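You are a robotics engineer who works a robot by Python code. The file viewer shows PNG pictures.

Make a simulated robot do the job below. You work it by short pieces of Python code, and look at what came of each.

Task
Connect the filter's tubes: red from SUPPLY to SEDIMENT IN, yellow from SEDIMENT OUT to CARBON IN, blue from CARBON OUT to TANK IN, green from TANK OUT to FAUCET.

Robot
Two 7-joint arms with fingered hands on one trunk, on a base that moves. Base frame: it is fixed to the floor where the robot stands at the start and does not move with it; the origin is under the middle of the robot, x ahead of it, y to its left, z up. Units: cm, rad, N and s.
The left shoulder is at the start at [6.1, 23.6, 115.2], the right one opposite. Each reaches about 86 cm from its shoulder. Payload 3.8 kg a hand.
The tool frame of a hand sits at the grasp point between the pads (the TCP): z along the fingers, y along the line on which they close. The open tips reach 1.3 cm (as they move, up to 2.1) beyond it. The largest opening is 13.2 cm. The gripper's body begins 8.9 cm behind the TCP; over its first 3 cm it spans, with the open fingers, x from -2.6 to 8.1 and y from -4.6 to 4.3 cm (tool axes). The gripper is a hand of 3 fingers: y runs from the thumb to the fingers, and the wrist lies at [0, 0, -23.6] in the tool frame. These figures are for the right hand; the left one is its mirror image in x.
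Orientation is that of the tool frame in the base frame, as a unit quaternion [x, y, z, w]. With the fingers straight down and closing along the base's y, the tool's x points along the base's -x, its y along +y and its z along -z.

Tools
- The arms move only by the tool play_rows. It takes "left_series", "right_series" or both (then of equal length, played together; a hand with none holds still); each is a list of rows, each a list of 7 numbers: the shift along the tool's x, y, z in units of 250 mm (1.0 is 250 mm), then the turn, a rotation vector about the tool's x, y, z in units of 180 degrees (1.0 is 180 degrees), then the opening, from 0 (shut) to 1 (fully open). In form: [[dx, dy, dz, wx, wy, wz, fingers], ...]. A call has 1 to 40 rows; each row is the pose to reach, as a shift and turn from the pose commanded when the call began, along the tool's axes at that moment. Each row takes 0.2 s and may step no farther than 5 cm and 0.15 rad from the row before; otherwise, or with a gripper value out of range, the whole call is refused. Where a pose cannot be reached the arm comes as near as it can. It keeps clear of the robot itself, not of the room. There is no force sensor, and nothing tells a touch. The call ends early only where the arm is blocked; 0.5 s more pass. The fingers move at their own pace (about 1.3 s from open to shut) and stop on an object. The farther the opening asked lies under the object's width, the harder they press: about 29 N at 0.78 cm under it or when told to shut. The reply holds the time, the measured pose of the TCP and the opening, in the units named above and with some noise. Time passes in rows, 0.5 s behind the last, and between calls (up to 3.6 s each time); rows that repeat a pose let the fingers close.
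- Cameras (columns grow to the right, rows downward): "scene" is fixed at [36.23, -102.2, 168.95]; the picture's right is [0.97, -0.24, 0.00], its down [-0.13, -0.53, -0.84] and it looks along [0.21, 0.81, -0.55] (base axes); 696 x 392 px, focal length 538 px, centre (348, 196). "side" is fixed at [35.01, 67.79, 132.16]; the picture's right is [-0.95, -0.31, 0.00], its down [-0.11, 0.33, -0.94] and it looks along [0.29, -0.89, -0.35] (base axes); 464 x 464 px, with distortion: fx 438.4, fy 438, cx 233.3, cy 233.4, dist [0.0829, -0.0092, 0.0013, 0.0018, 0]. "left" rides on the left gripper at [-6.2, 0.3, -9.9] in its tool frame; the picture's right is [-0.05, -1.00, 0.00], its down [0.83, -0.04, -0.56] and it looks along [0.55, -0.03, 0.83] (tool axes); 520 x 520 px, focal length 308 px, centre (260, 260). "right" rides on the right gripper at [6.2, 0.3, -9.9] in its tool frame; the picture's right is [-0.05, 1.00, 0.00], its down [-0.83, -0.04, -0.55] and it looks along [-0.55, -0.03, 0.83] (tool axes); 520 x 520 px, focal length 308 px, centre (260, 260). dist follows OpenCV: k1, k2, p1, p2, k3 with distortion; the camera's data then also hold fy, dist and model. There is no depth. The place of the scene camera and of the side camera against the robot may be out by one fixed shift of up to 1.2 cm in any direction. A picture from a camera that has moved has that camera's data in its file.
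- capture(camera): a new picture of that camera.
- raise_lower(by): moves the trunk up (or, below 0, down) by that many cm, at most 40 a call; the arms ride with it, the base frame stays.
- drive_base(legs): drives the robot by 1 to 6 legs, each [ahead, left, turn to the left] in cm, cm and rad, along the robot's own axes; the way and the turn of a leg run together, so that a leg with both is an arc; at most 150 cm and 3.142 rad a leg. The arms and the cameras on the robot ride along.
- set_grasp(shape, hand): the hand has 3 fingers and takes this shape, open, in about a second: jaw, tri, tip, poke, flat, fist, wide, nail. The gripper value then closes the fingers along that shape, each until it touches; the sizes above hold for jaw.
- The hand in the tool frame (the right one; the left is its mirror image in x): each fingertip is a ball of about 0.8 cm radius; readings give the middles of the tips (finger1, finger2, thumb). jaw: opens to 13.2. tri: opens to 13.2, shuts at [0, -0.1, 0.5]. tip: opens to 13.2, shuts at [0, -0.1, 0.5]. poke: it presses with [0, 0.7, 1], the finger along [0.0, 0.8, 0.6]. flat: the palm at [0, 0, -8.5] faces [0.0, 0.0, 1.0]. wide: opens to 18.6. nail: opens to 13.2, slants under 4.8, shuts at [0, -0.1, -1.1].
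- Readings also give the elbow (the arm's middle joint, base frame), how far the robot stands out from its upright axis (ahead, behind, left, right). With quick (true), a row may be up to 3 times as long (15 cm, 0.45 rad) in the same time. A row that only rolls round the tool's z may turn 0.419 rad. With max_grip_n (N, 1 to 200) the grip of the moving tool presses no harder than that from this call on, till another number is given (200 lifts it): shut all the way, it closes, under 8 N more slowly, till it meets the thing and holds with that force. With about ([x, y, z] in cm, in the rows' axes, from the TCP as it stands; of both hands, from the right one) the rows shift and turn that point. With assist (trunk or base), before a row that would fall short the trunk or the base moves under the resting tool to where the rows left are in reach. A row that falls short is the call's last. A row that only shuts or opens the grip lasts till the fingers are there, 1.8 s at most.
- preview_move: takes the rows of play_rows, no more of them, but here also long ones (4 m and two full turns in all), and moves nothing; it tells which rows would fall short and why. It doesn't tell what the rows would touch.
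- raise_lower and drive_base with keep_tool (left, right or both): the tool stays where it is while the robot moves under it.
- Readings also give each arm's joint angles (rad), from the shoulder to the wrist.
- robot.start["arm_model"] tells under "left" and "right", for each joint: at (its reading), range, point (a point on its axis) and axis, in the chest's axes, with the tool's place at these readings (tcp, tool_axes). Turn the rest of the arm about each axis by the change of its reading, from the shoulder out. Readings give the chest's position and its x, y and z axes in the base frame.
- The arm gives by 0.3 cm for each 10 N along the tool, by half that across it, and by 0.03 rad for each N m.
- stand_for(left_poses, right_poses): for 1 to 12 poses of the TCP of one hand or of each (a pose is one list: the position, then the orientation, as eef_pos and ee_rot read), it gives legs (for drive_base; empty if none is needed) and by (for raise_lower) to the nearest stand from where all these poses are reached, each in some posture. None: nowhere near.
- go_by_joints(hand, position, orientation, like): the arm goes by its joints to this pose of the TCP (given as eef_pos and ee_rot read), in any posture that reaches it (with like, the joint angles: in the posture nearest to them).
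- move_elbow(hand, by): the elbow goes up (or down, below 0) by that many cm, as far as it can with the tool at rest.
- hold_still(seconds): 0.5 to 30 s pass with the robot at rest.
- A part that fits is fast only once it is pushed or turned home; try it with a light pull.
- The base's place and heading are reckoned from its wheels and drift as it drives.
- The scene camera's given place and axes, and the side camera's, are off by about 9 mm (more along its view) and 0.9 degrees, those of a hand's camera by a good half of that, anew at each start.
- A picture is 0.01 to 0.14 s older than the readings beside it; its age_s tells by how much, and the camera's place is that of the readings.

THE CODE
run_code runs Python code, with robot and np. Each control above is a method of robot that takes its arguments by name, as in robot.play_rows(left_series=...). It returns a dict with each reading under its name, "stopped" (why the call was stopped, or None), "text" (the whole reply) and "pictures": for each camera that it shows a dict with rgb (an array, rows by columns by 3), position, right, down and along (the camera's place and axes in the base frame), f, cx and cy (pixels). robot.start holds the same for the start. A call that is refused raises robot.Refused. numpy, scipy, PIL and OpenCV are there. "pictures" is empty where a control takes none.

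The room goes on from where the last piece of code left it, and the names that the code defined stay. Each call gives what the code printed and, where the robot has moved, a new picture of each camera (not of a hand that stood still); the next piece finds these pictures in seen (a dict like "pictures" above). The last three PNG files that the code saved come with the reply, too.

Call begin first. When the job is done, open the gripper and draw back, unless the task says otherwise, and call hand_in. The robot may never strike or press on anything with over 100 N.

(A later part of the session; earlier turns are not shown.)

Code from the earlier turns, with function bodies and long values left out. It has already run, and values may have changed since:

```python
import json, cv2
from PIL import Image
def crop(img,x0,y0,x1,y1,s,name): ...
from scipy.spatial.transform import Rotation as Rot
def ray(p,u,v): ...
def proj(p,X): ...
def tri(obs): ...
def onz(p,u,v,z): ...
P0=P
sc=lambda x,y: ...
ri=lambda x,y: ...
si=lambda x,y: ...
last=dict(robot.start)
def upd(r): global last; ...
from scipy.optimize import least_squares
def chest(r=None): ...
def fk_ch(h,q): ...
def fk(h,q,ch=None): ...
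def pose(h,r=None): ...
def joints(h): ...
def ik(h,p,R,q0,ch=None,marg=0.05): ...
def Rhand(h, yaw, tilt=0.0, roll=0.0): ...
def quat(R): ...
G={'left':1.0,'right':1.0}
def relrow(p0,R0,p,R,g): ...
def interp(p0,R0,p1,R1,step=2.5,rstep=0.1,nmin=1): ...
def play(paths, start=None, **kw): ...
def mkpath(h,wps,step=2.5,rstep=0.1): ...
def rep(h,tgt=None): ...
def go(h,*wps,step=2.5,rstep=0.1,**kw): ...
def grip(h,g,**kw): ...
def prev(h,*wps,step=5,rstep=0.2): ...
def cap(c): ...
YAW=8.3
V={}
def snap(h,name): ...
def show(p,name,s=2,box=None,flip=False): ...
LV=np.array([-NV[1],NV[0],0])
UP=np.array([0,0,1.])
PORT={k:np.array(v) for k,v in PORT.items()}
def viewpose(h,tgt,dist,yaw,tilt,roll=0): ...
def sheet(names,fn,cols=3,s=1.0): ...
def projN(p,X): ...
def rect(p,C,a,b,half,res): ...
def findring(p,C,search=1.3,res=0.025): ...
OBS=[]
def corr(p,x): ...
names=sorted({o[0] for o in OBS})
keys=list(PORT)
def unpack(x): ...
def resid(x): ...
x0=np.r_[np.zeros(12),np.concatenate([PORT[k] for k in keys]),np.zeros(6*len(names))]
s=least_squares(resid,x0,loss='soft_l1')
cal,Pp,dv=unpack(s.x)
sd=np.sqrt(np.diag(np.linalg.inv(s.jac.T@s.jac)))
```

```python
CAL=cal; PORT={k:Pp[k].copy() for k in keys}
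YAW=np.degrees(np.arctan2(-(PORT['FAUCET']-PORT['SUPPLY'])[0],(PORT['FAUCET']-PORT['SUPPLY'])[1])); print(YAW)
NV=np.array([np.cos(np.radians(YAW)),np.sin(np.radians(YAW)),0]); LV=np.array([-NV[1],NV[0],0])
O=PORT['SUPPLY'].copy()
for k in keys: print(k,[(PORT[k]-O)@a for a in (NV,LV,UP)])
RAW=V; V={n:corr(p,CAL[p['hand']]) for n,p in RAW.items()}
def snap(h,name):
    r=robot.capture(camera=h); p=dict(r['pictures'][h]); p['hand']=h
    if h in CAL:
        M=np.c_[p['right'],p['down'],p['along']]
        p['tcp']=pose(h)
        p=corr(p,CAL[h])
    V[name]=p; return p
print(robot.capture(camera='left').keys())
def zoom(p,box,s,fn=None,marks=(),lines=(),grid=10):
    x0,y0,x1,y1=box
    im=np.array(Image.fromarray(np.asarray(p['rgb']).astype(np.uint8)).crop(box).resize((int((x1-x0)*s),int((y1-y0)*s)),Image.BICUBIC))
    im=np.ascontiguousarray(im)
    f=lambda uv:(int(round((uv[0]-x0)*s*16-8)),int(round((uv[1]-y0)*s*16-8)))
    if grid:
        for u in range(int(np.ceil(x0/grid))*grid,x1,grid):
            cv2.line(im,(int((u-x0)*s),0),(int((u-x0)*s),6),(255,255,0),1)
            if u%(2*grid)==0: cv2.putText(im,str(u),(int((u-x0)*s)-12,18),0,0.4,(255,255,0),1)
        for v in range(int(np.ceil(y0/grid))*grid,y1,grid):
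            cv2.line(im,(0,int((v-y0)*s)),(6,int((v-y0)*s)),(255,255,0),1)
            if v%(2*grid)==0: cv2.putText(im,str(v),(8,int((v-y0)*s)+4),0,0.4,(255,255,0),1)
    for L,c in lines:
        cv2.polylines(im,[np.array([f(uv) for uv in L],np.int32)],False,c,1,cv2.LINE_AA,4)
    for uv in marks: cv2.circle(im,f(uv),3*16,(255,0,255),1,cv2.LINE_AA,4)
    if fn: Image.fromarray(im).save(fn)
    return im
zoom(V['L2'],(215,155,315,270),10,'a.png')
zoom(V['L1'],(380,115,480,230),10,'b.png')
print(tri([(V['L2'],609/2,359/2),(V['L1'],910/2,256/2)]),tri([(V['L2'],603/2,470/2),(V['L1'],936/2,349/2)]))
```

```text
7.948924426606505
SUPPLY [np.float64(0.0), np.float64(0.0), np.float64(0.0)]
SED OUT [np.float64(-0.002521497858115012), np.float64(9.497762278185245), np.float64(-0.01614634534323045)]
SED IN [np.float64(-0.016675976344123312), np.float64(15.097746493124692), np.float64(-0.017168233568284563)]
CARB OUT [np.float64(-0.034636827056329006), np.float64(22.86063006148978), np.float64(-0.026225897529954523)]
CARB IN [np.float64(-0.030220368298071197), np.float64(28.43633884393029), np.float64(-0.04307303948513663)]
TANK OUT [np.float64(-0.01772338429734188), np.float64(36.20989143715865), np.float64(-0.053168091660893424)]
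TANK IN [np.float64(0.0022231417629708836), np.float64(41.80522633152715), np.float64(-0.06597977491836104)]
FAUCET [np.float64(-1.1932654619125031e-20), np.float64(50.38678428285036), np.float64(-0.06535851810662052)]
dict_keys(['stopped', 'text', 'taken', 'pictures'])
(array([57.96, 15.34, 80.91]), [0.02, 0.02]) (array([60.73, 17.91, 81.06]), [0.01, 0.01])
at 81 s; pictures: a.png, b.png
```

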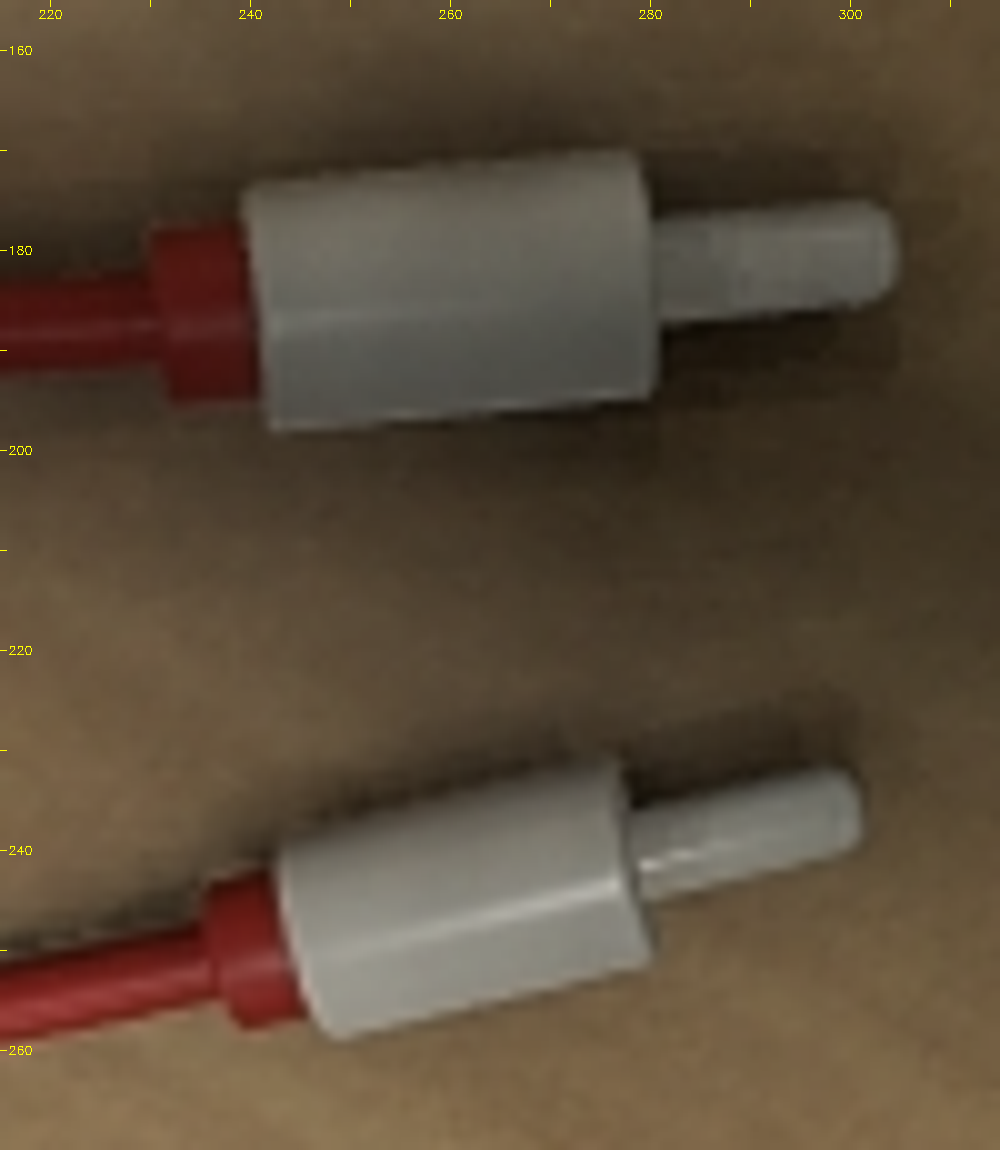

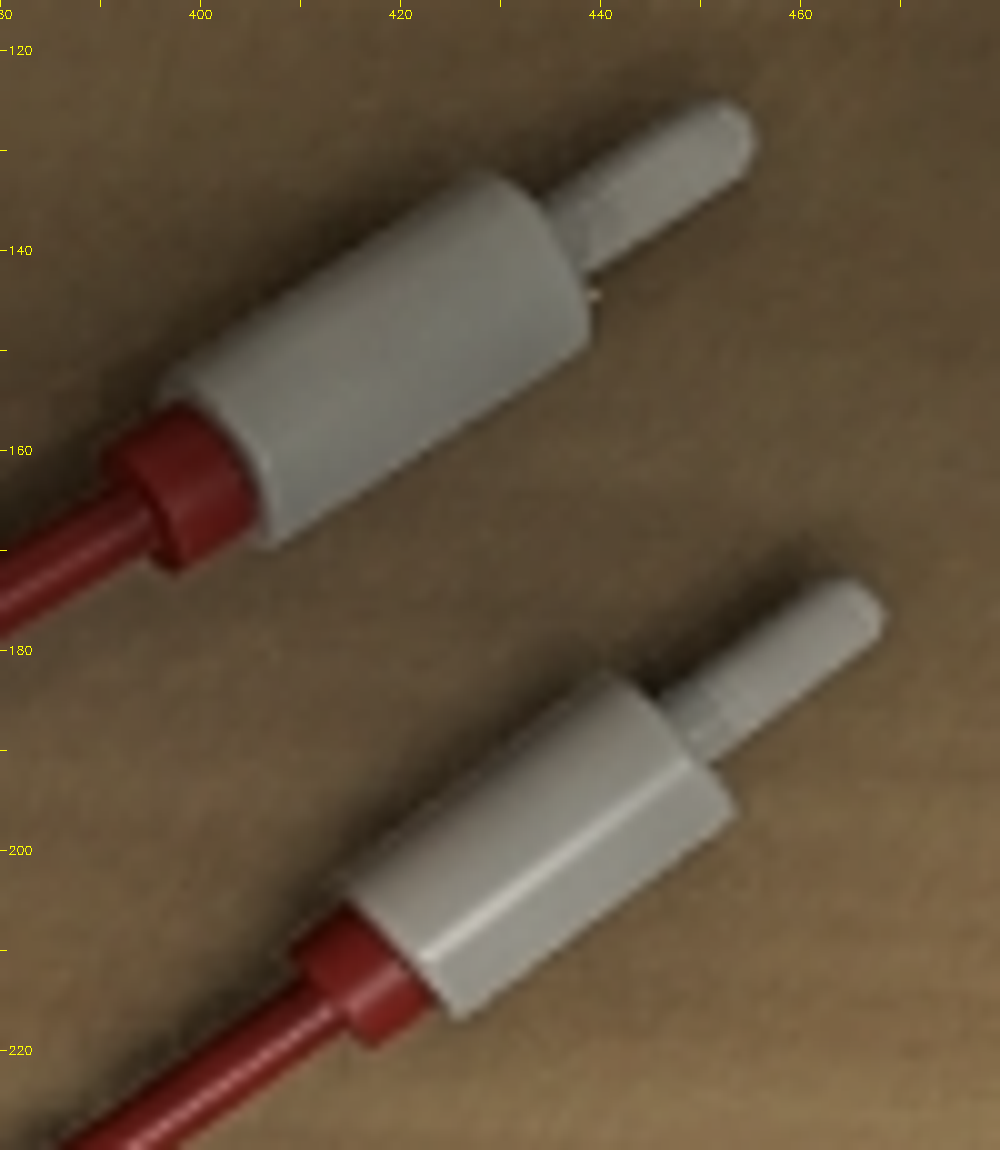

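```python
ZP=81.2
p=V['L2']
for nm,L in [('r1',[(304.8,180),(280,182.3),(240.7,185.8),(231,186.8)]),('r2',[(301.3,235.7),(278.5,241.3),(245.5,249.3),(237.5,251)])]:
    X=[onz(p,u,v,ZP) for u,v in L]; print(nm,X,[np.linalg.norm(X[i+1]-X[i]) for i in range(3)])
    print(' px per cm',p['f']/((X[1]-p['position'])@p['along']))
def topview(p,x0,x1,y0,y1,z,res=0.05):
    # image up = +x, image left = +y
    xs=np.arange(x1,x0,-res); ys=np.arange(y1,y0,-res); Y,X=np.meshgrid(ys,xs)
    Pn=np.stack([X,Y,np.full_like(X,z)],-1)
    uv=projN(p,Pn).astype(np.float32)-0.5
    uv[(Pn-p['position'])@p['along']<1]=-10
    im=cv2.remap(np.asarray(p['rgb']).astype(np.uint8),uv[...,0],uv[...,1],cv2.INTER_CUBIC)
    for x in range(int(np.ceil(x0/5))*5,int(x1)+1,5):
        for y in range(int(np.ceil(y0/5))*5,int(y1)+1,5):
            cv2.drawMarker(im,(int((y1-y)/res),int((x1-x)/res)),(0,255,255),0,5,1)
        cv2.putText(im,str(x),(2,int((x1-x)/res)+4),0,0.45,(0,255,255),1)
    for y in range(int(np.ceil(y0/5))*5,int(y1)+1,5): cv2.putText(im,str(y),(int((y1-y)/res)-8,12),0,0.45,(0,255,255),1)
    return im
a=topview(V['L0'],41,82,-8,28,81,0.05); b=topview(V['R0'],41,82,-40,-8,81,0.05)
Image.fromarray(np.hstack([a,b])).save('a.png')
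```

```text
r1 [array([57.91, 15.27, 81.2 ]), array([59.01, 14.25, 81.2 ]), array([60.77, 12.61, 81.2 ]), array([61.21, 12.21, 81.2 ])] [np.float64(1.5013932451778473), np.float64(2.404254549679804), np.float64(0.5995117143059763)]
 px per cm 16.464835913911223
r2 [array([60.72, 17.87, 81.2 ]), array([62.05, 17.02, 81.2 ]), array([64.03, 15.76, 81.2 ]), array([64.51, 15.43, 81.2 ])] [np.float64(1.579912485417686), np.float64(2.349442400735484), np.float64(0.5756654645355607)]
 px per cm 14.696310301805973
at 81 s; pictures: a.png
```

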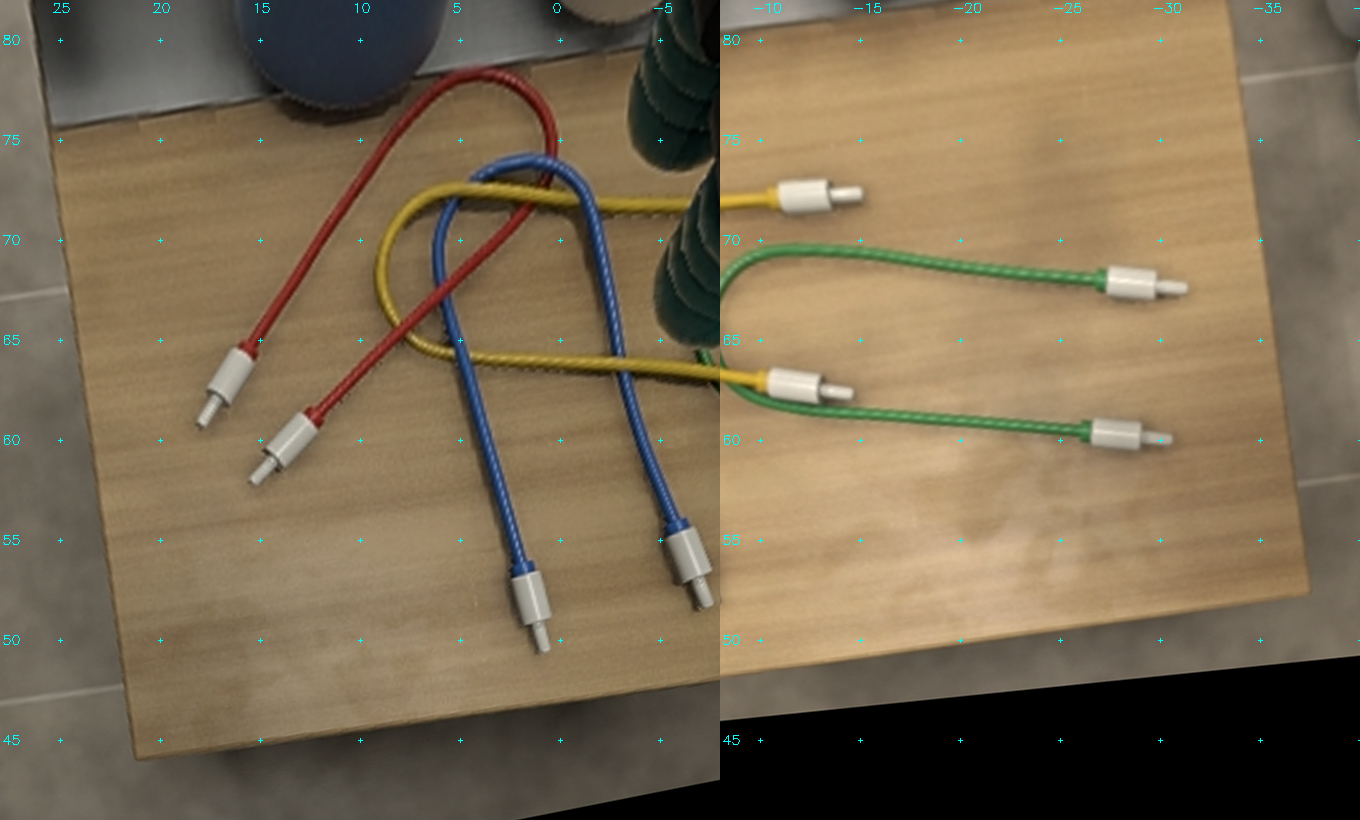

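```python
print('corner',tri([(V['L0'],306,76),(P0['left'],212,151)]))
print('tank base plate corner',tri([(V['Lp0'],794/2,138/2),(V['Lp1'],780/2,128/2),(V['Lp2'],938/2,310/2),(V['L1'],897/2,654/2)]))
grip('left',3.0/13.2)
go('left',([61,17,96],Rhand('left',70)),([63.8,15.9,90],Rhand('left',147.5)),([63.8,15.9,86],None))
snap('left','a1'); zoom(V['a1'],(130,80,390,340),4,'a.png')
```

```text
corner (array([44.03, 20.92, 82.3 ]), [0.06, 0.06])
tank base plate corner (array([76.21, 25.61, 80.18]), [0.1, 0.08, 0.09, 0.02])
left gap 3.2 [[-1.15, 2.36, 0.48], [1.21, 2.31, 0.48], [-0.01, -2.4, 0.4]]
left p=[63.72 15.99 86.17] gap=3.2 q=[ 1.68  1.17 -1.47  1.88  1.58 -1.32  1.94] elb=[44.33, 37.38, 117.52] err=[-0.08  0.09  0.17] rerr=[ 0.21  0.3  -0.27]
at 89 s; pictures: scene, left, side, a.png
```

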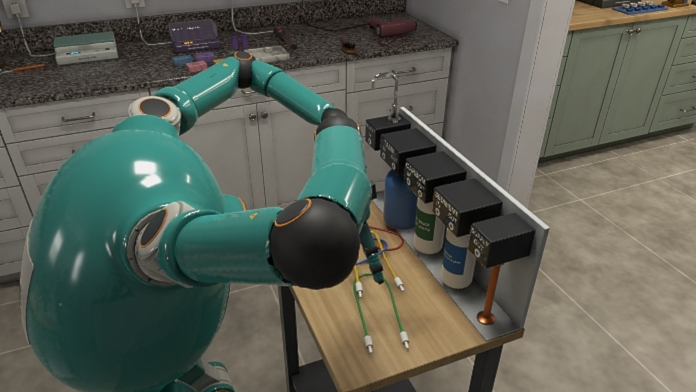

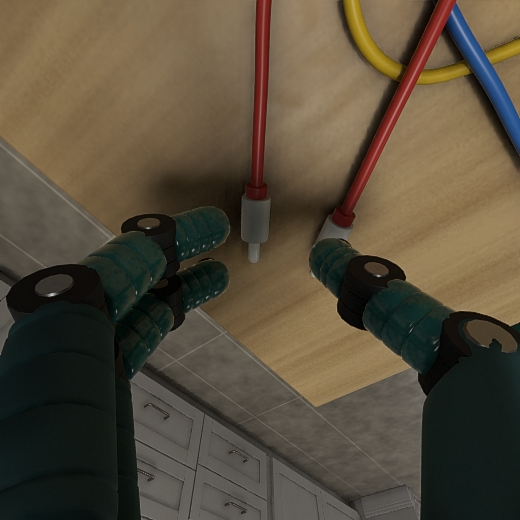

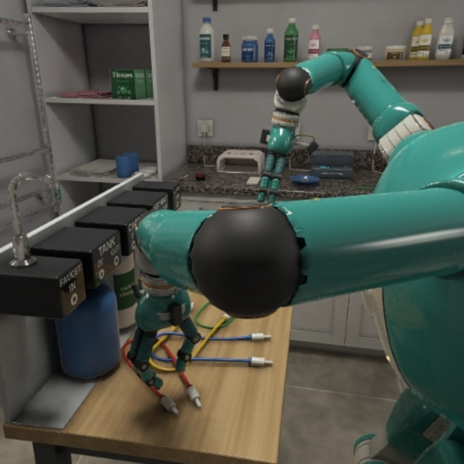

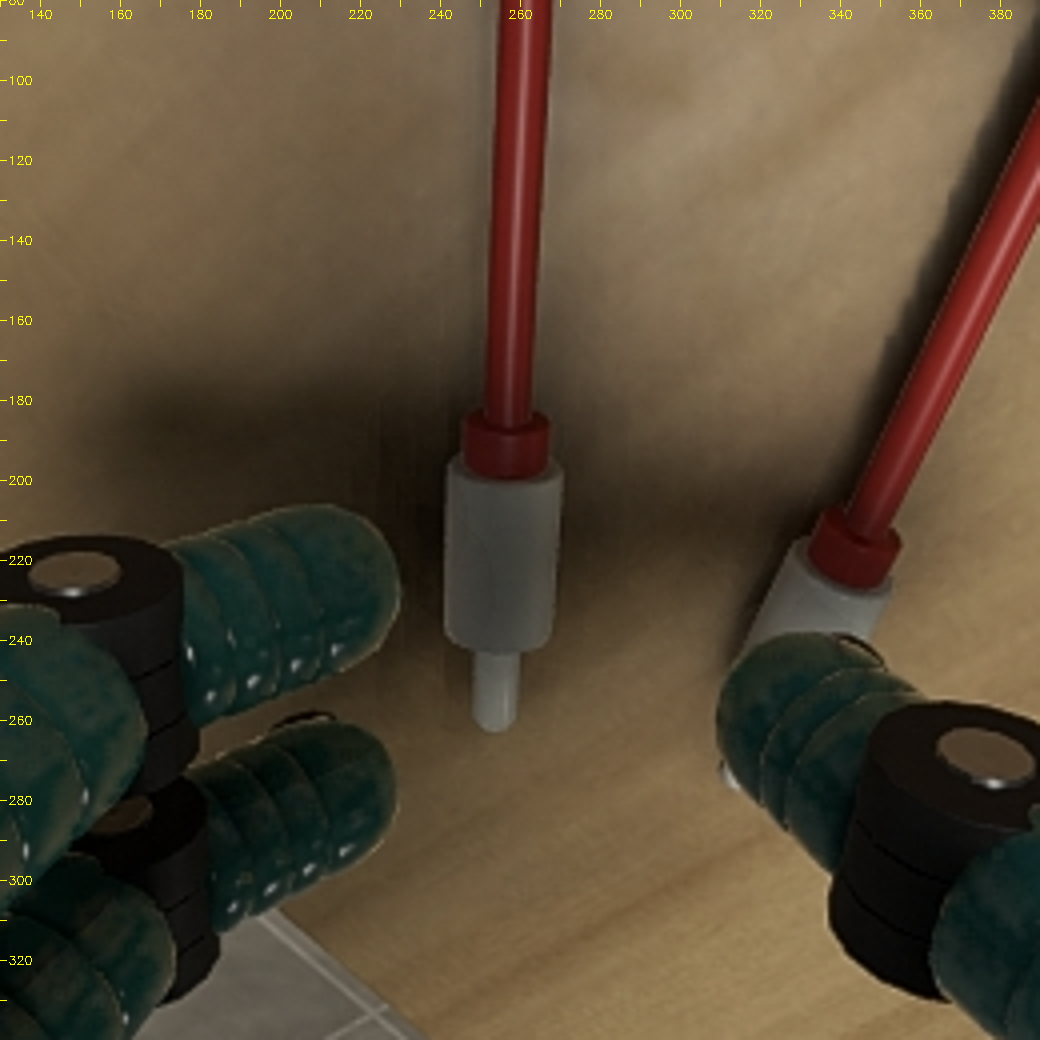

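```python
from scipy.ndimage import map_coordinates, gaussian_filter
DIM=dict(L=2.4,R=0.75,SL=1.55,SR=0.32,BL=0.6,BR=0.52)
def unit(v): v=np.asarray(v,float); return v/np.linalg.norm(v)
def plug_edges(p,F,d,D=None):
    # F: centre of sleeve front, d: axis toward the tip. returns 3D points, 3D outward normals, tags
    D=D or DIM; c=p['position']-F; ax=c@d; e1=c-ax*d; rho=np.linalg.norm(e1); e1/=rho; e2=np.cross(d,e1)
    Pn=[];Nn=[];tg=[]
    def side(R,s0,s1,n,t):
        a=np.arccos(R/rho)
        for sg in (1,-1):
            nn=np.cos(a)*e1+sg*np.sin(a)*e2
            for s in np.linspace(s0,s1,n): Pn.append(F+s*d+R*nn); Nn.append(nn); tg.append(t)
    def arc(R,s,angs,sgn,t):
        for a in np.radians(angs):
            nn=np.cos(a)*e1+np.sin(a)*e2; X=F+s*d+R*nn; tan=np.cross(d,nn); m=unit(np.cross(tan,X-p['position']))
            if m@d*sgn<0: m=-m
            Pn.append(X); Nn.append(m); tg.append(t)
    side(D['R'],-D['L']+0.2,-0.2,10,'sl')
    hid=max(0,-ax/rho*0.68)+0.12
    if hid<D['SL']-0.35: side(D['SR'],hid,D['SL']-0.3,8,'st')
    # rounded tip: torus edge radius 0.2
    rr=0.22; v=unit(F+D['SL']*d-p['position']); fw=unit(d-(d@v)*v); sd_=np.cross(v,fw)
    for a in np.radians([-60,-40,-20,-7,7,20,40,60]):
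        m=np.cos(a)*fw+np.sin(a)*sd_; mp=m-(m@d)*d; mp=mp/max(np.linalg.norm(mp),0.05)
        Pn.append(F+(D['SL']-rr)*d+(D['SR']-rr)*mp+rr*m); Nn.append(m); tg.append('tip')
    A=np.array([-65,-52,-40,40,52,65.])
    arc(D['R']-0.03,-0.02,A if ax<0 else A+180,1,'fr')
    if ax<-D['L']: arc(D['BR'],-D['L'],[-60,-40,-20,0,20,40,60],-1,'re')
    else: arc(D['R']-0.03,-D['L']+0.02,[-60,-40,-20,0,20,40,60],-1,'re')
    return np.array(Pn),np.array(Nn),tg
def feat(p):
    if 'feat' not in p:
        a=np.asarray(p['rgb']).astype(np.float32)
        p['feat']=gaussian_filter(a.min(2)-0.8*(a.max(2)-a.min(2)),0.6)
    return p['feat']
def edge_obs(p,F,d,rng,D=None,skip=()):
    Pn,Nn,tg=plug_edges(p,F,d,D); uv=projN(p,Pn)
    vw=Pn-p['position']; vw/=np.linalg.norm(vw,axis=1)[:,None]
    tan=np.cross(vw,Nn); t2=projN(p,Pn+0.01*tan)-uv; n2=np.c_[t2[:,1],-t2[:,0]]; n2/=np.linalg.norm(n2,axis=1)[:,None]
    n2*=np.sign(np.sum(n2*(projN(p,Pn+0.01*Nn)-uv),1))[:,None]
    t=np.arange(-rng,rng+0.01,0.1); S_=uv[:,None]+t[None,:,None]*n2[:,None]
    f=lambda S: map_coordinates(feat(p),[S[...,1]-0.5,S[...,0]-0.5],order=1,mode='nearest')
    g=f(S_-0.6*n2[:,None])-f(S_+0.6*n2[:,None]); k=(g*np.exp(-0.5*(t/(rng*1.0))**2)).argmax(1); gm=g[np.arange(len(k)),k]
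    ok=(gm>7)&(k>0)&(k<len(t)-1)&np.array([x not in skip for x in tg])
    return uv+t[k][:,None]*n2,n2,ok,tg
def fitplug(views,F,d,rngs=(5,4,3,2,2),prior=None,fitdim=False,skip=(),verbose=True):
    F=np.array(F,float); d=unit(d); D=dict(DIM); dk=['L','R','SL','SR']
    for rng in rngs:
        obs=[edge_obs(p,F,d,rng,D,skip) for p in views]
        a=unit(np.cross(d,[0.01,0.02,1])); b=np.cross(a,d)
        def un(x):
            D2=dict(D)
            if fitdim:
                for i,k in enumerate(dk): D2[k]=D[k]+x[5+i]
            return F+x[:3],unit(d+x[3]*a+x[4]*b),D2
        def f(x):
            F2,d2,D2=un(x); r=[]
            for p,(q,n2,ok,tg) in zip(views,obs):
                Pn=plug_edges(p,F2,d2,D2)[0]
                r.append(np.sum((projN(p,Pn)-q)*n2,1)[ok]/0.4 if len(Pn)==len(q) else np.full(ok.sum(),3.))
            r.append(x[:3]/1.0); r.append(x[3:5]/0.3)
            if prior: r.append(np.array(prior(F2,d2)))
            return np.concatenate(r)
        s=least_squares(f,np.zeros(9 if fitdim else 5),loss='cauchy'); F,d,D=un(s.x)
    n=sum(o[2].sum() for o in obs)
    if verbose: print('fit F',F,'yaw %.1f pitch %.1f'%(np.degrees(np.arctan2(d[1],d[0])),np.degrees(np.arcsin(d[2]))),'n',n,'med px %.2f'%(np.median(abs(s.fun[:n]))*0.4), {k:round(float(v),3) for k,v in D.items()} if fitdim else '')
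    return F,d
def overlay(views,F,d,fn,half=2.9,W=700,extra=()):
    ims=[]
    for p in views:
        c=projN(p,F-0.6*d); h=int(half*p['f']/((F-p['position'])@p['along']))
        box=(int(c[0])-h,int(c[1])-h,int(c[0])+h,int(c[1])+h); s=W/(2*h)
        im=zoom(p,box,s+1e-6)[:W,:W].copy(); im=np.clip(255*(im/255.)**0.75,0,255).astype(np.uint8)
        for uv in projN(p,plug_edges(p,F,d)[0]): cv2.circle(im,(int((uv[0]-box[0])*s),int((uv[1]-box[1])*s)),2,(255,0,255),-1)
        for X in extra:
            uv=projN(p,X); cv2.circle(im,(int((uv[0]-box[0])*s),int((uv[1]-box[1])*s)),2,(0,255,0),-1)
        ims.append(im)
    Image.fromarray(np.hstack(ims)).save(fn)
vs=[V['a1'],V['L2'],V['L1']]
F,d=fitplug(vs,[62.05,17.02,81.1],[-0.843,0.537,0],fitdim=True)
overlay(vs,F,d,'a.png',W=520)
F1,d1=fitplug([V['L2'],V['L1'],V['L0']],[59.01,14.25,81.1],[-2.86,2.66,0],fitdim=True)
```

```text
fit F [62.2  17.31 80.6 ] yaw 147.5 pitch -0.0 n 171 med px 0.22 {'L': 2.439, 'R': 0.751, 'SL': 1.591, 'SR': 0.301, 'BL': 0.6, 'BR': 0.52}
fit F [59.12 14.3  80.84] yaw 134.3 pitch -8.5 n 171 med px 0.20 {'L': 2.421, 'R': 0.729, 'SL': 1.604, 'SR': 0.296, 'BL': 0.6, 'BR': 0.52}
at 89 s; pictures: a.png
```

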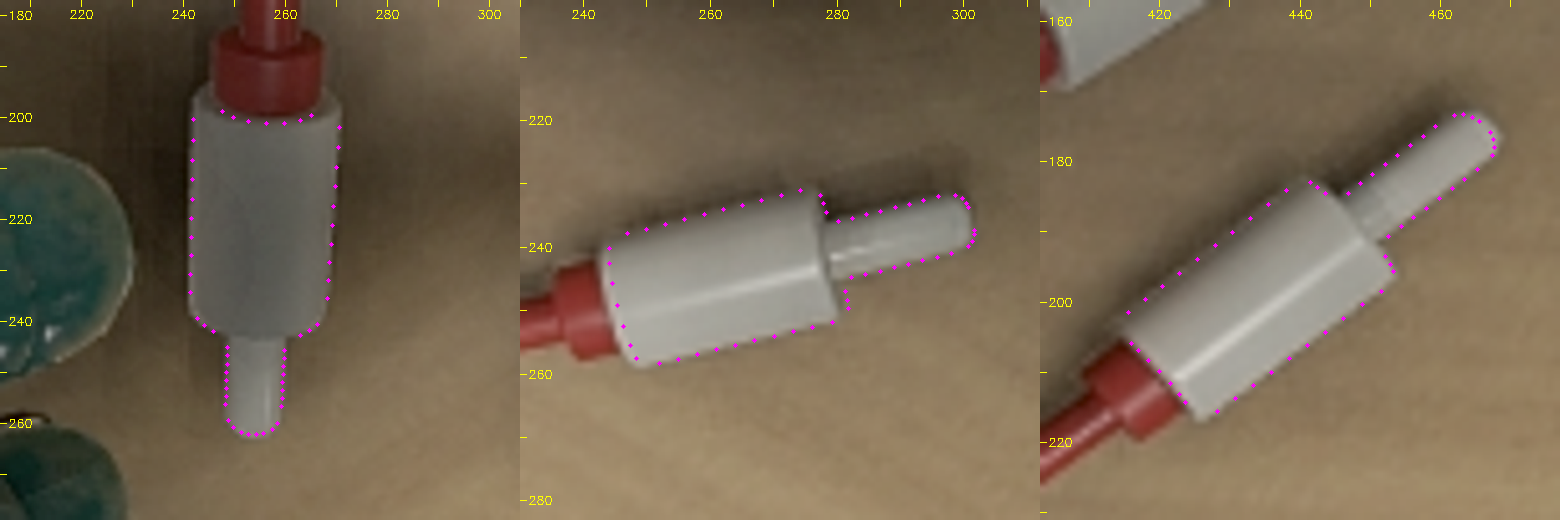

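```python
DIM.update(L=2.45,R=0.75,SL=1.6,SR=0.305)
ZT=80.0
def settle(h,p,R=None,tol=0.08,n=2):
    for i in range(n):
        p0,R0=pose(h); R_=R if R is not None else R0
        if np.linalg.norm(p0-p)<tol and Rot.from_matrix(R_@R0.T).magnitude()<0.004: break
        play({h:interp(p0,R0,np.array(p,float),R_,0.8,0.05)})
    rep(h,(np.array(p),R if R is not None else pose(h)[1]))
tp=F-2.05*d; tp[2]=81.4; Rg=Rhand('left',147.5)
go('left',(tp+[0,0,1.5],Rg),step=1.5)
go('left',(tp,Rg),step=0.6)
snap('left','a2')
F2,d2=fitplug([V['a2']],F,d,prior=lambda F,d:[(F[2]-80.75)/0.03,d[2]/0.01])
p,R=pose('left'); print('in tool',R.T@(F2-p),R.T@d2)
overlay([V['a2']],F2,d2,'a.png',half=4.5,W=900)
```

```text
left p=[63.98 16.28 82.92] gap=3.2 q=[ 1.63  1.14 -1.49  1.86  1.52 -1.27  1.94] elb=[44.3, 37.39, 115.82] err=[0.05 0.07 0.02] rerr=[ 0.05 -0.25  0.09]
left p=[63.93 15.97 81.42] gap=3.18 q=[ 1.6   1.12 -1.5   1.84  1.5  -1.24  1.95] elb=[44.74, 36.97, 114.61] err=[-0.   -0.24  0.02] rerr=[-0.06 -0.22  0.09]
fit F [62.26 17.3  80.79] yaw 147.6 pitch -0.4 n 57 med px 0.19 
in tool [2.12 0.23 0.63] [ 1. -0.  0.]
at 92 s; pictures: scene, left, side, a.png
```

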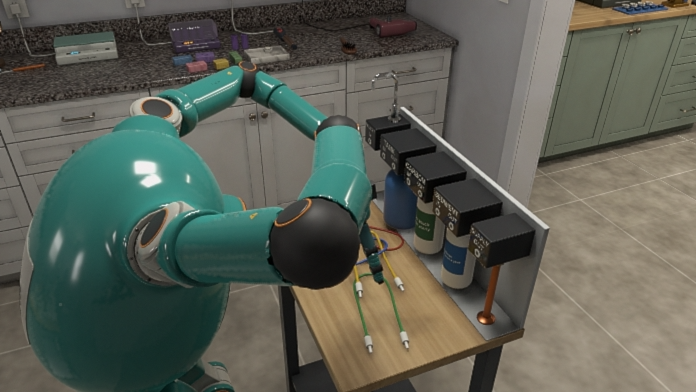

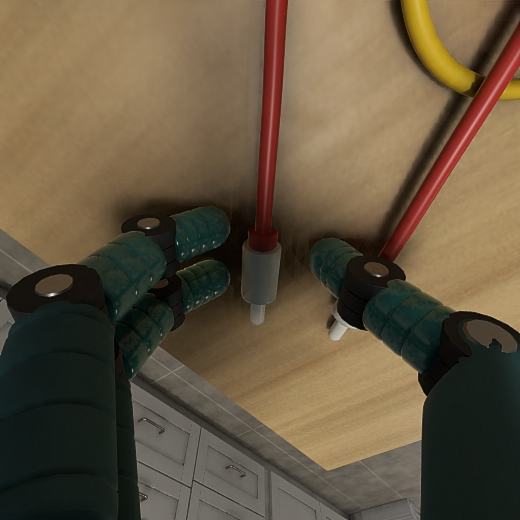

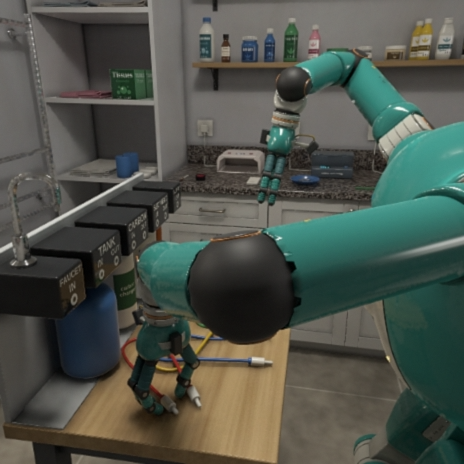

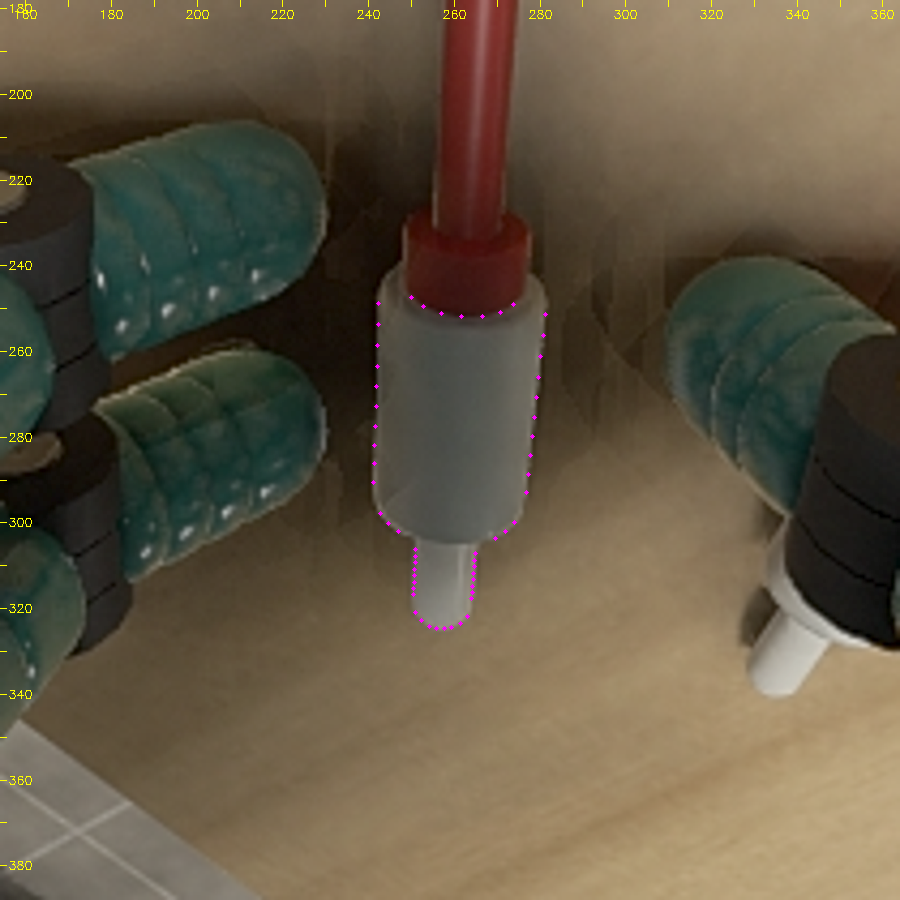

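```python
def nudge(h,dp,rv=(0,0,0),n=1,frame='base',**kw):
    p,R=pose(h); dp=np.array(dp,float); rv=np.array(rv,float)
    if frame=='base': dp=R.T@dp; rv=R.T@rv
    rows=[list(dp*k/n/25)+list(rv*k/n/np.pi)+[G[h]] for k in range(1,n+1)]
    r=upd(robot.play_rows(**{h+'_series':rows},**kw)); print(h,'moved',pose(h)[0]-p,'now',pose(h)[0],'gap',last[h+'_finger_gap']); return r
nudge('left',[0.1,0.25,0.08],frame='tool')
grip('left',0,max_grip_n=30)
snap('left','a3')
p,R=pose('left')
F3,d3=fitplug([V['a3']],F2,d2,prior=lambda F,d:[(F[2]-80.75)/0.1,d[2]/0.05])
print('in tool',R.T@(F3-p),R.T@d3)
overlay([V['a3']],F3,d3,'a.png',half=4.5,W=900)
```

```text
left moved [0.05 0.27 0.01] now [63.98 16.24 81.43] gap 3.19
left gap 1.1 [[-1.22, 1.08, 0.44], [1.2, 1.33, 0.48], [0.0, -1.17, 0.33]]
fit F [62.2  17.28 80.8 ] yaw 148.3 pitch -0.5 n 48 med px 0.22 
in tool [ 2.01 -0.1   0.57] [ 1.   -0.01  0.  ]
at 94 s; pictures: scene, left, side, a.png
```

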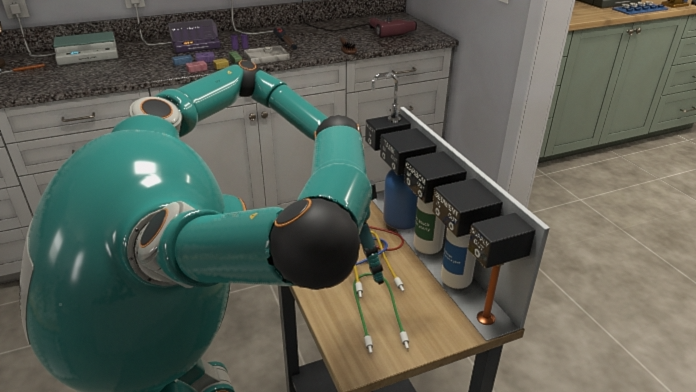

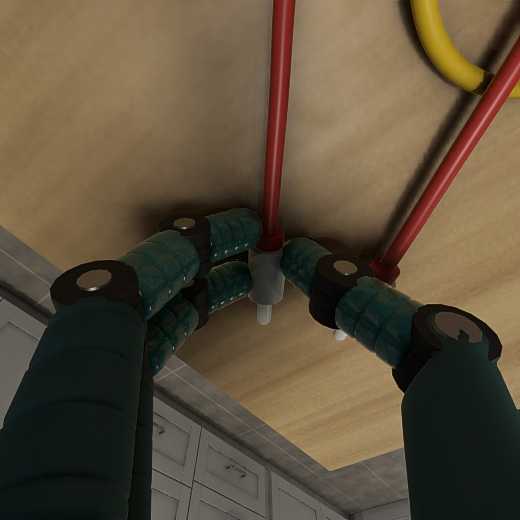

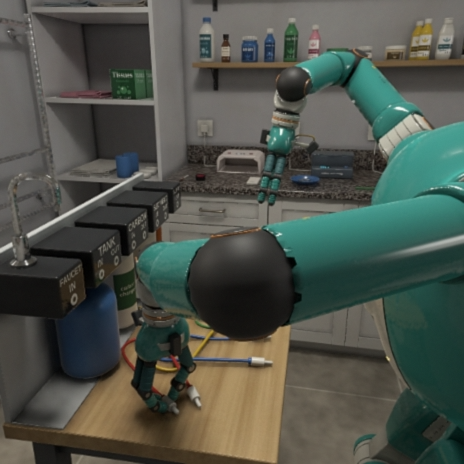

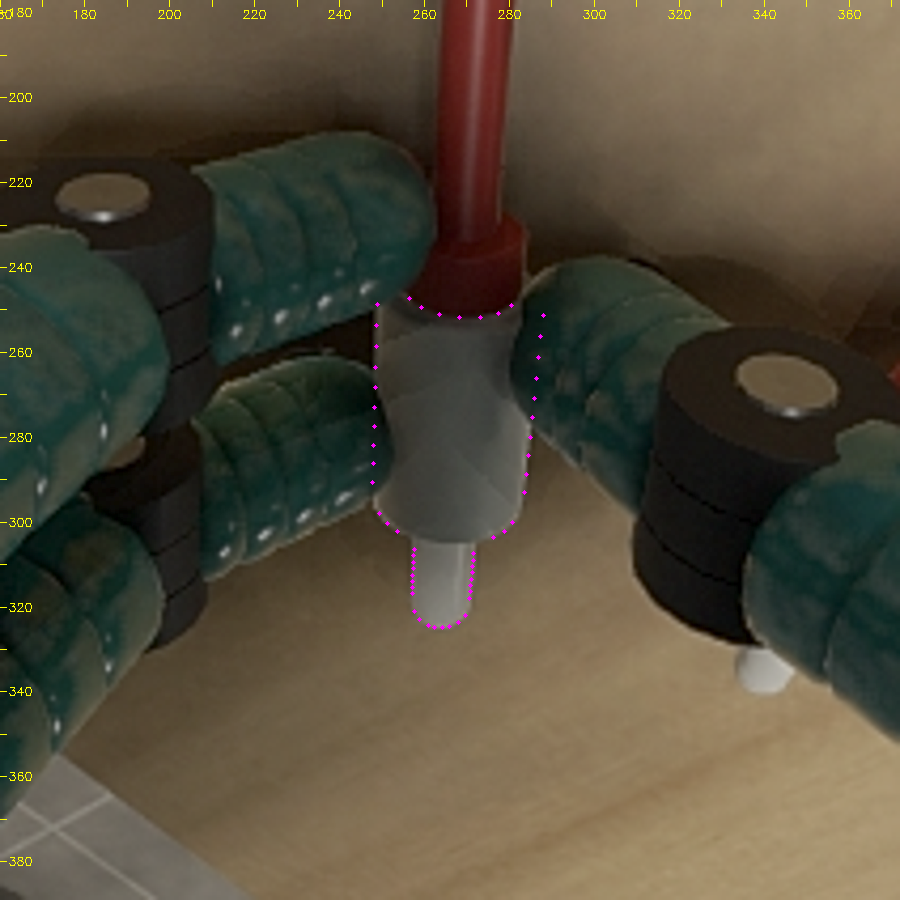

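```python
def inhand(h,name,F0=(2.0,0,0.55),d0=(1,0,0),fn=None,others=()):
    p,R=pose(h); v=snap(h,name); sg=1 if h=='left' else -1
    F0=np.array(F0,float)*[sg,1,1]; d0=np.array(d0,float)*[sg,1,1]
    vs=[v]+list(others)
    pr=None if others else (lambda F,d:[((R.T@(F-1.6*d-p))[2]-0.55)/0.1,(R.T@d)[2]/0.1])
    F,d=fitplug(vs,p+R@F0,R@d0,rngs=(6,4,3,2,2),prior=pr)
    Ft,dt=R.T@(F-p),R.T@d; print(h,'in tool F',Ft,'yaw %.1f pitch %.1f'%(np.degrees(np.arctan2(dt[1],abs(dt[0]))),-np.degrees(np.arcsin(dt[2]))))
    if fn: overlay(vs,F,d,fn,half=3.5,W=600)
    return F,d,Ft,dt
p,R=viewpose('right',[68,4,84],42,75,25); print(p)
go('right',(p,R))
go('left',([65,15,90],None),step=1.2)
snap('right','o'); show(V['o'],'b.png',2)
inhand('left','a4',fn='a.png');
```

```text
[ 60.32 -20.94  99.43]
right p=[ 60.1  -20.79  99.21] gap=13.13 q=[ 2.31  1.57 -1.92  2.38  1.83 -0.84 -1.58] elb=[47.18, -57.46, 128.59] err=[-0.22  0.15 -0.22] rerr=[-0.27 -0.37 -0.06]
left p=[65.15 15.   89.89] gap=0.96 q=[ 1.76  1.15 -1.45  1.85  1.65 -1.38  1.93] elb=[44.94, 36.64, 118.75] err=[ 0.15  0.   -0.11] rerr=[0.25 0.05 0.  ]
fit F [63.89 15.63 89.96] yaw 148.9 pitch -3.0 n 46 med px 0.22 
left in tool F [ 1.4  -0.14 -0.08] yaw -1.3 pitch -2.7
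at 99 s; pictures: scene, right, left, side, b.png, a.png
```

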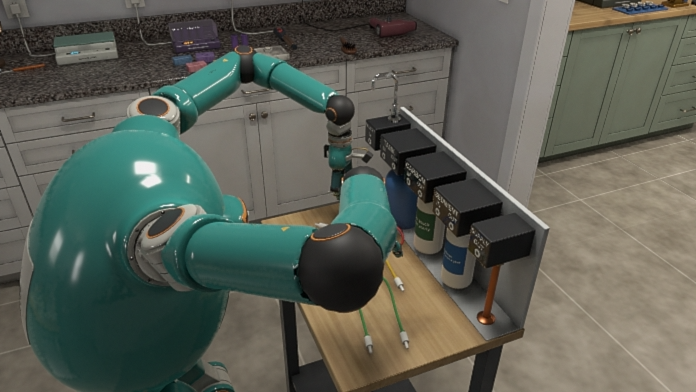

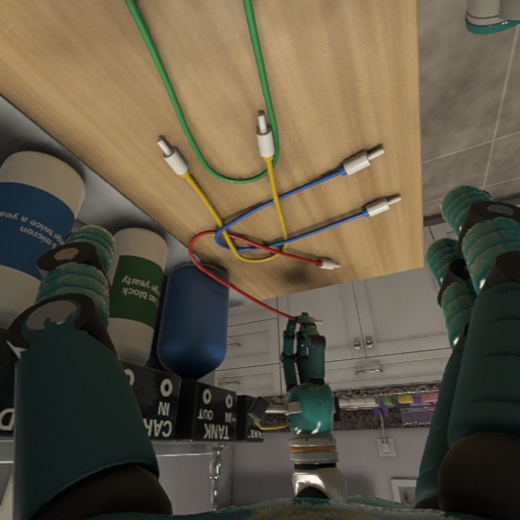

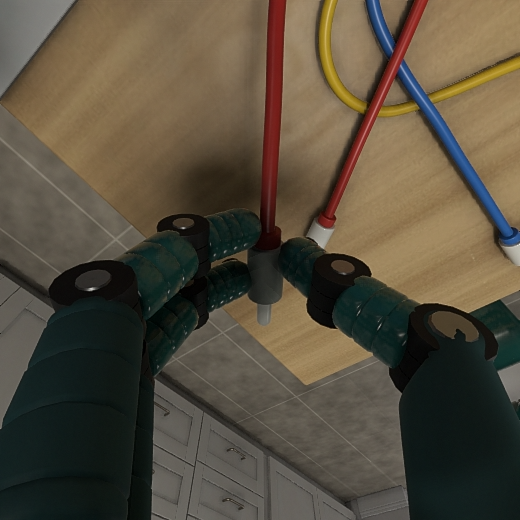

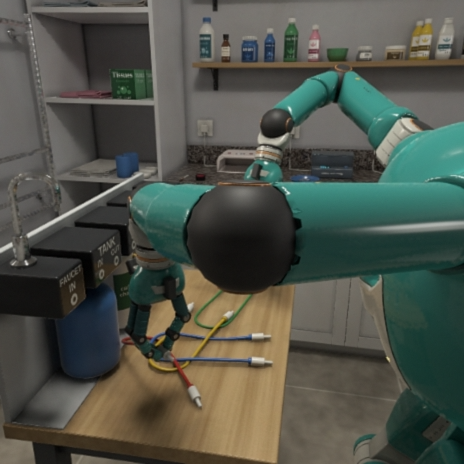

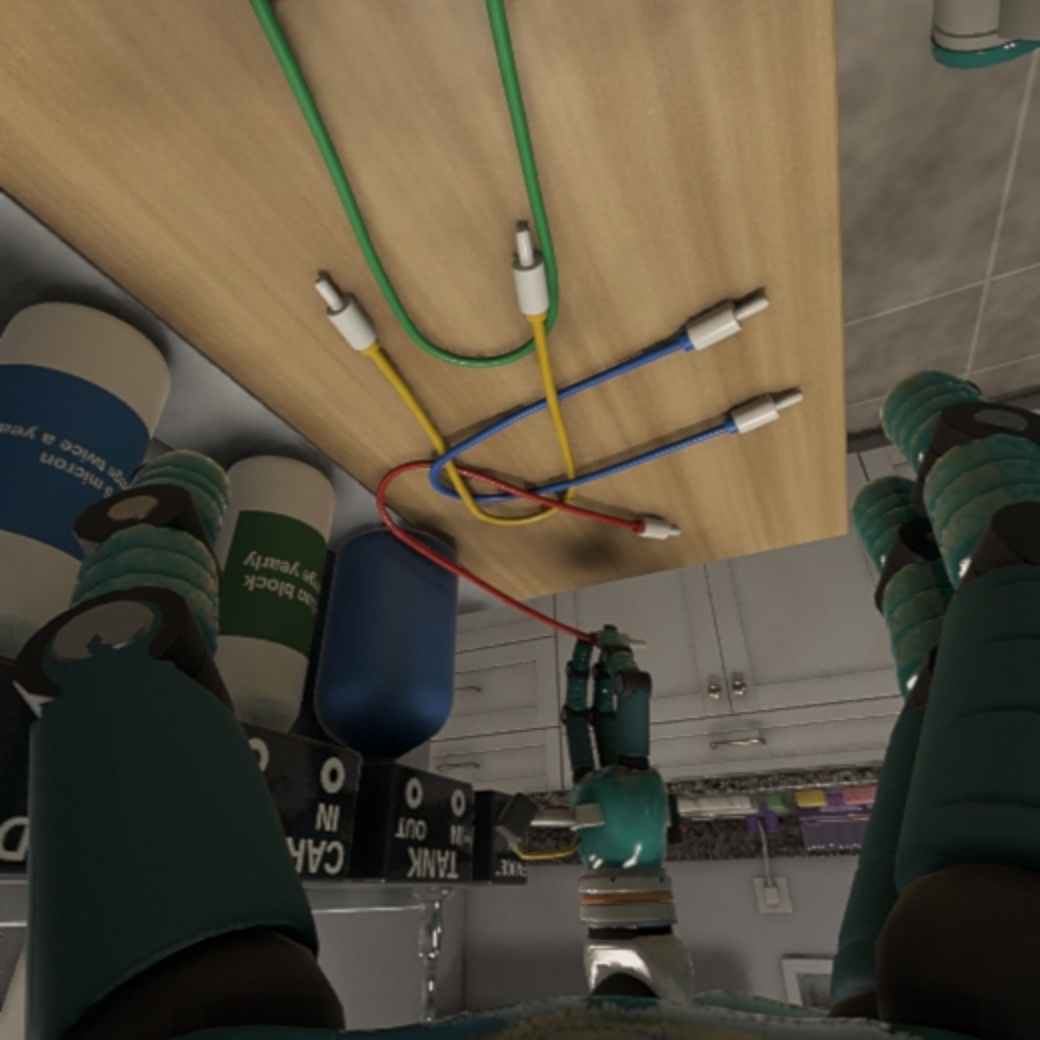

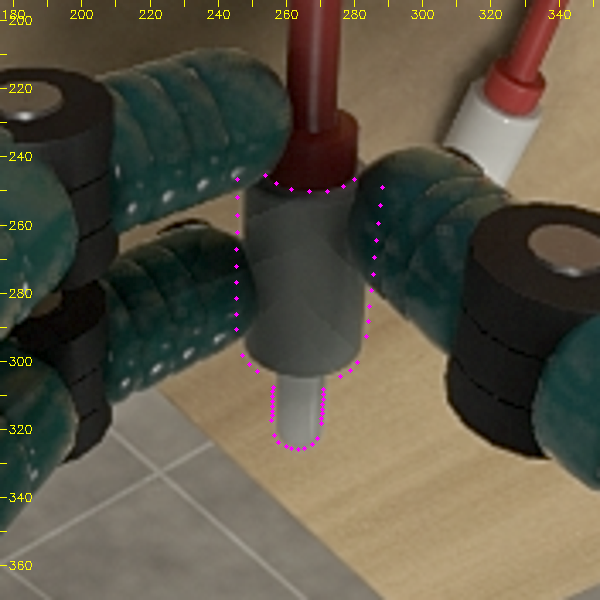

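```python
def feat(p):
    if 'feat2' not in p:
        a=np.asarray(p['rgb']).astype(np.float32)
        a=np.sqrt(a+4)*16
        p['feat2']=[gaussian_filter(a[...,i],0.55) for i in range(3)]
    return p['feat2']
def edge_obs(p,F,d,rng,D=None,skip=()):
    Pn,Nn,tg=plug_edges(p,F,d,D); uv=projN(p,Pn)
    vw=Pn-p['position']; vw/=np.linalg.norm(vw,axis=1)[:,None]
    tan=np.cross(vw,Nn); t2=projN(p,Pn+0.01*tan)-uv; n2=np.c_[t2[:,1],-t2[:,0]]; n2/=np.linalg.norm(n2,axis=1)[:,None]
    n2*=np.sign(np.sum(n2*(projN(p,Pn+0.01*Nn)-uv),1))[:,None]
    t=np.arange(-rng,rng+0.01,0.1); S_=uv[:,None]+t[None,:,None]*n2[:,None]
    f=lambda S: np.stack([map_coordinates(c,[S[...,1]-0.5,S[...,0]-0.5],order=1,mode='nearest') for c in feat(p)],-1)
    a,b=f(S_-0.7*n2[:,None]),f(S_+0.7*n2[:,None]); ins=f(S_-2*n2[:,None]); out=f(S_+2*n2[:,None])
    df=a-b; lum=df.mean(-1); ch=np.linalg.norm(df-lum[...,None],axis=-1)
    g=np.sqrt(lum**2*np.where(lum>0,1,0.4)+6*ch**2)
    sat=(ins.max(-1)-ins.min(-1))/ins.mean(-1); g=g*np.exp(-(np.maximum(sat-0.07,0)/0.06)**2)
    k=(g*np.exp(-0.5*(t/(rng*1.0))**2)).argmax(1); ar=np.arange(len(k)); gm=g[ar,k]
    o=out[ar,k]; finger=(o[:,1]-o[:,0])/o.mean(-1)>0.16
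    ok=(gm>8)&(k>0)&(k<len(t)-1)&np.array([x not in skip for x in tg])&(~finger|np.array([x=='re' for x in tg]))
    return uv+t[k][:,None]*n2,n2,ok,tg
fitplug([V['a1'],V['L2'],V['L1']],F,d,fitdim=True)
inhand('left','a4',fn='a.png');
inhand('left','a4',fn='b.png',others=[V['o']]);
zoom(V['o'],(180,200,360,380),6,'c.png');
```

```text
fit F [62.21 17.31 80.6 ] yaw 147.4 pitch -0.7 n 171 med px 0.21 {'L': 2.44, 'R': 0.743, 'SL': 1.589, 'SR': 0.313, 'BL': 0.6, 'BR': 0.52}
fit F [63.19 15.98 89.02] yaw 149.4 pitch 3.7 n 46 med px 0.11 
left in tool F [ 2.19 -0.23  0.86] yaw -1.8 pitch 3.9
fit F [63.61 15.76 89.57] yaw 149.5 pitch -0.5 n 67 med px 0.21 
left in tool F [ 1.71 -0.19  0.31] yaw -1.9 pitch -0.2
at 99 s; pictures: a.png, b.png, c.png
```

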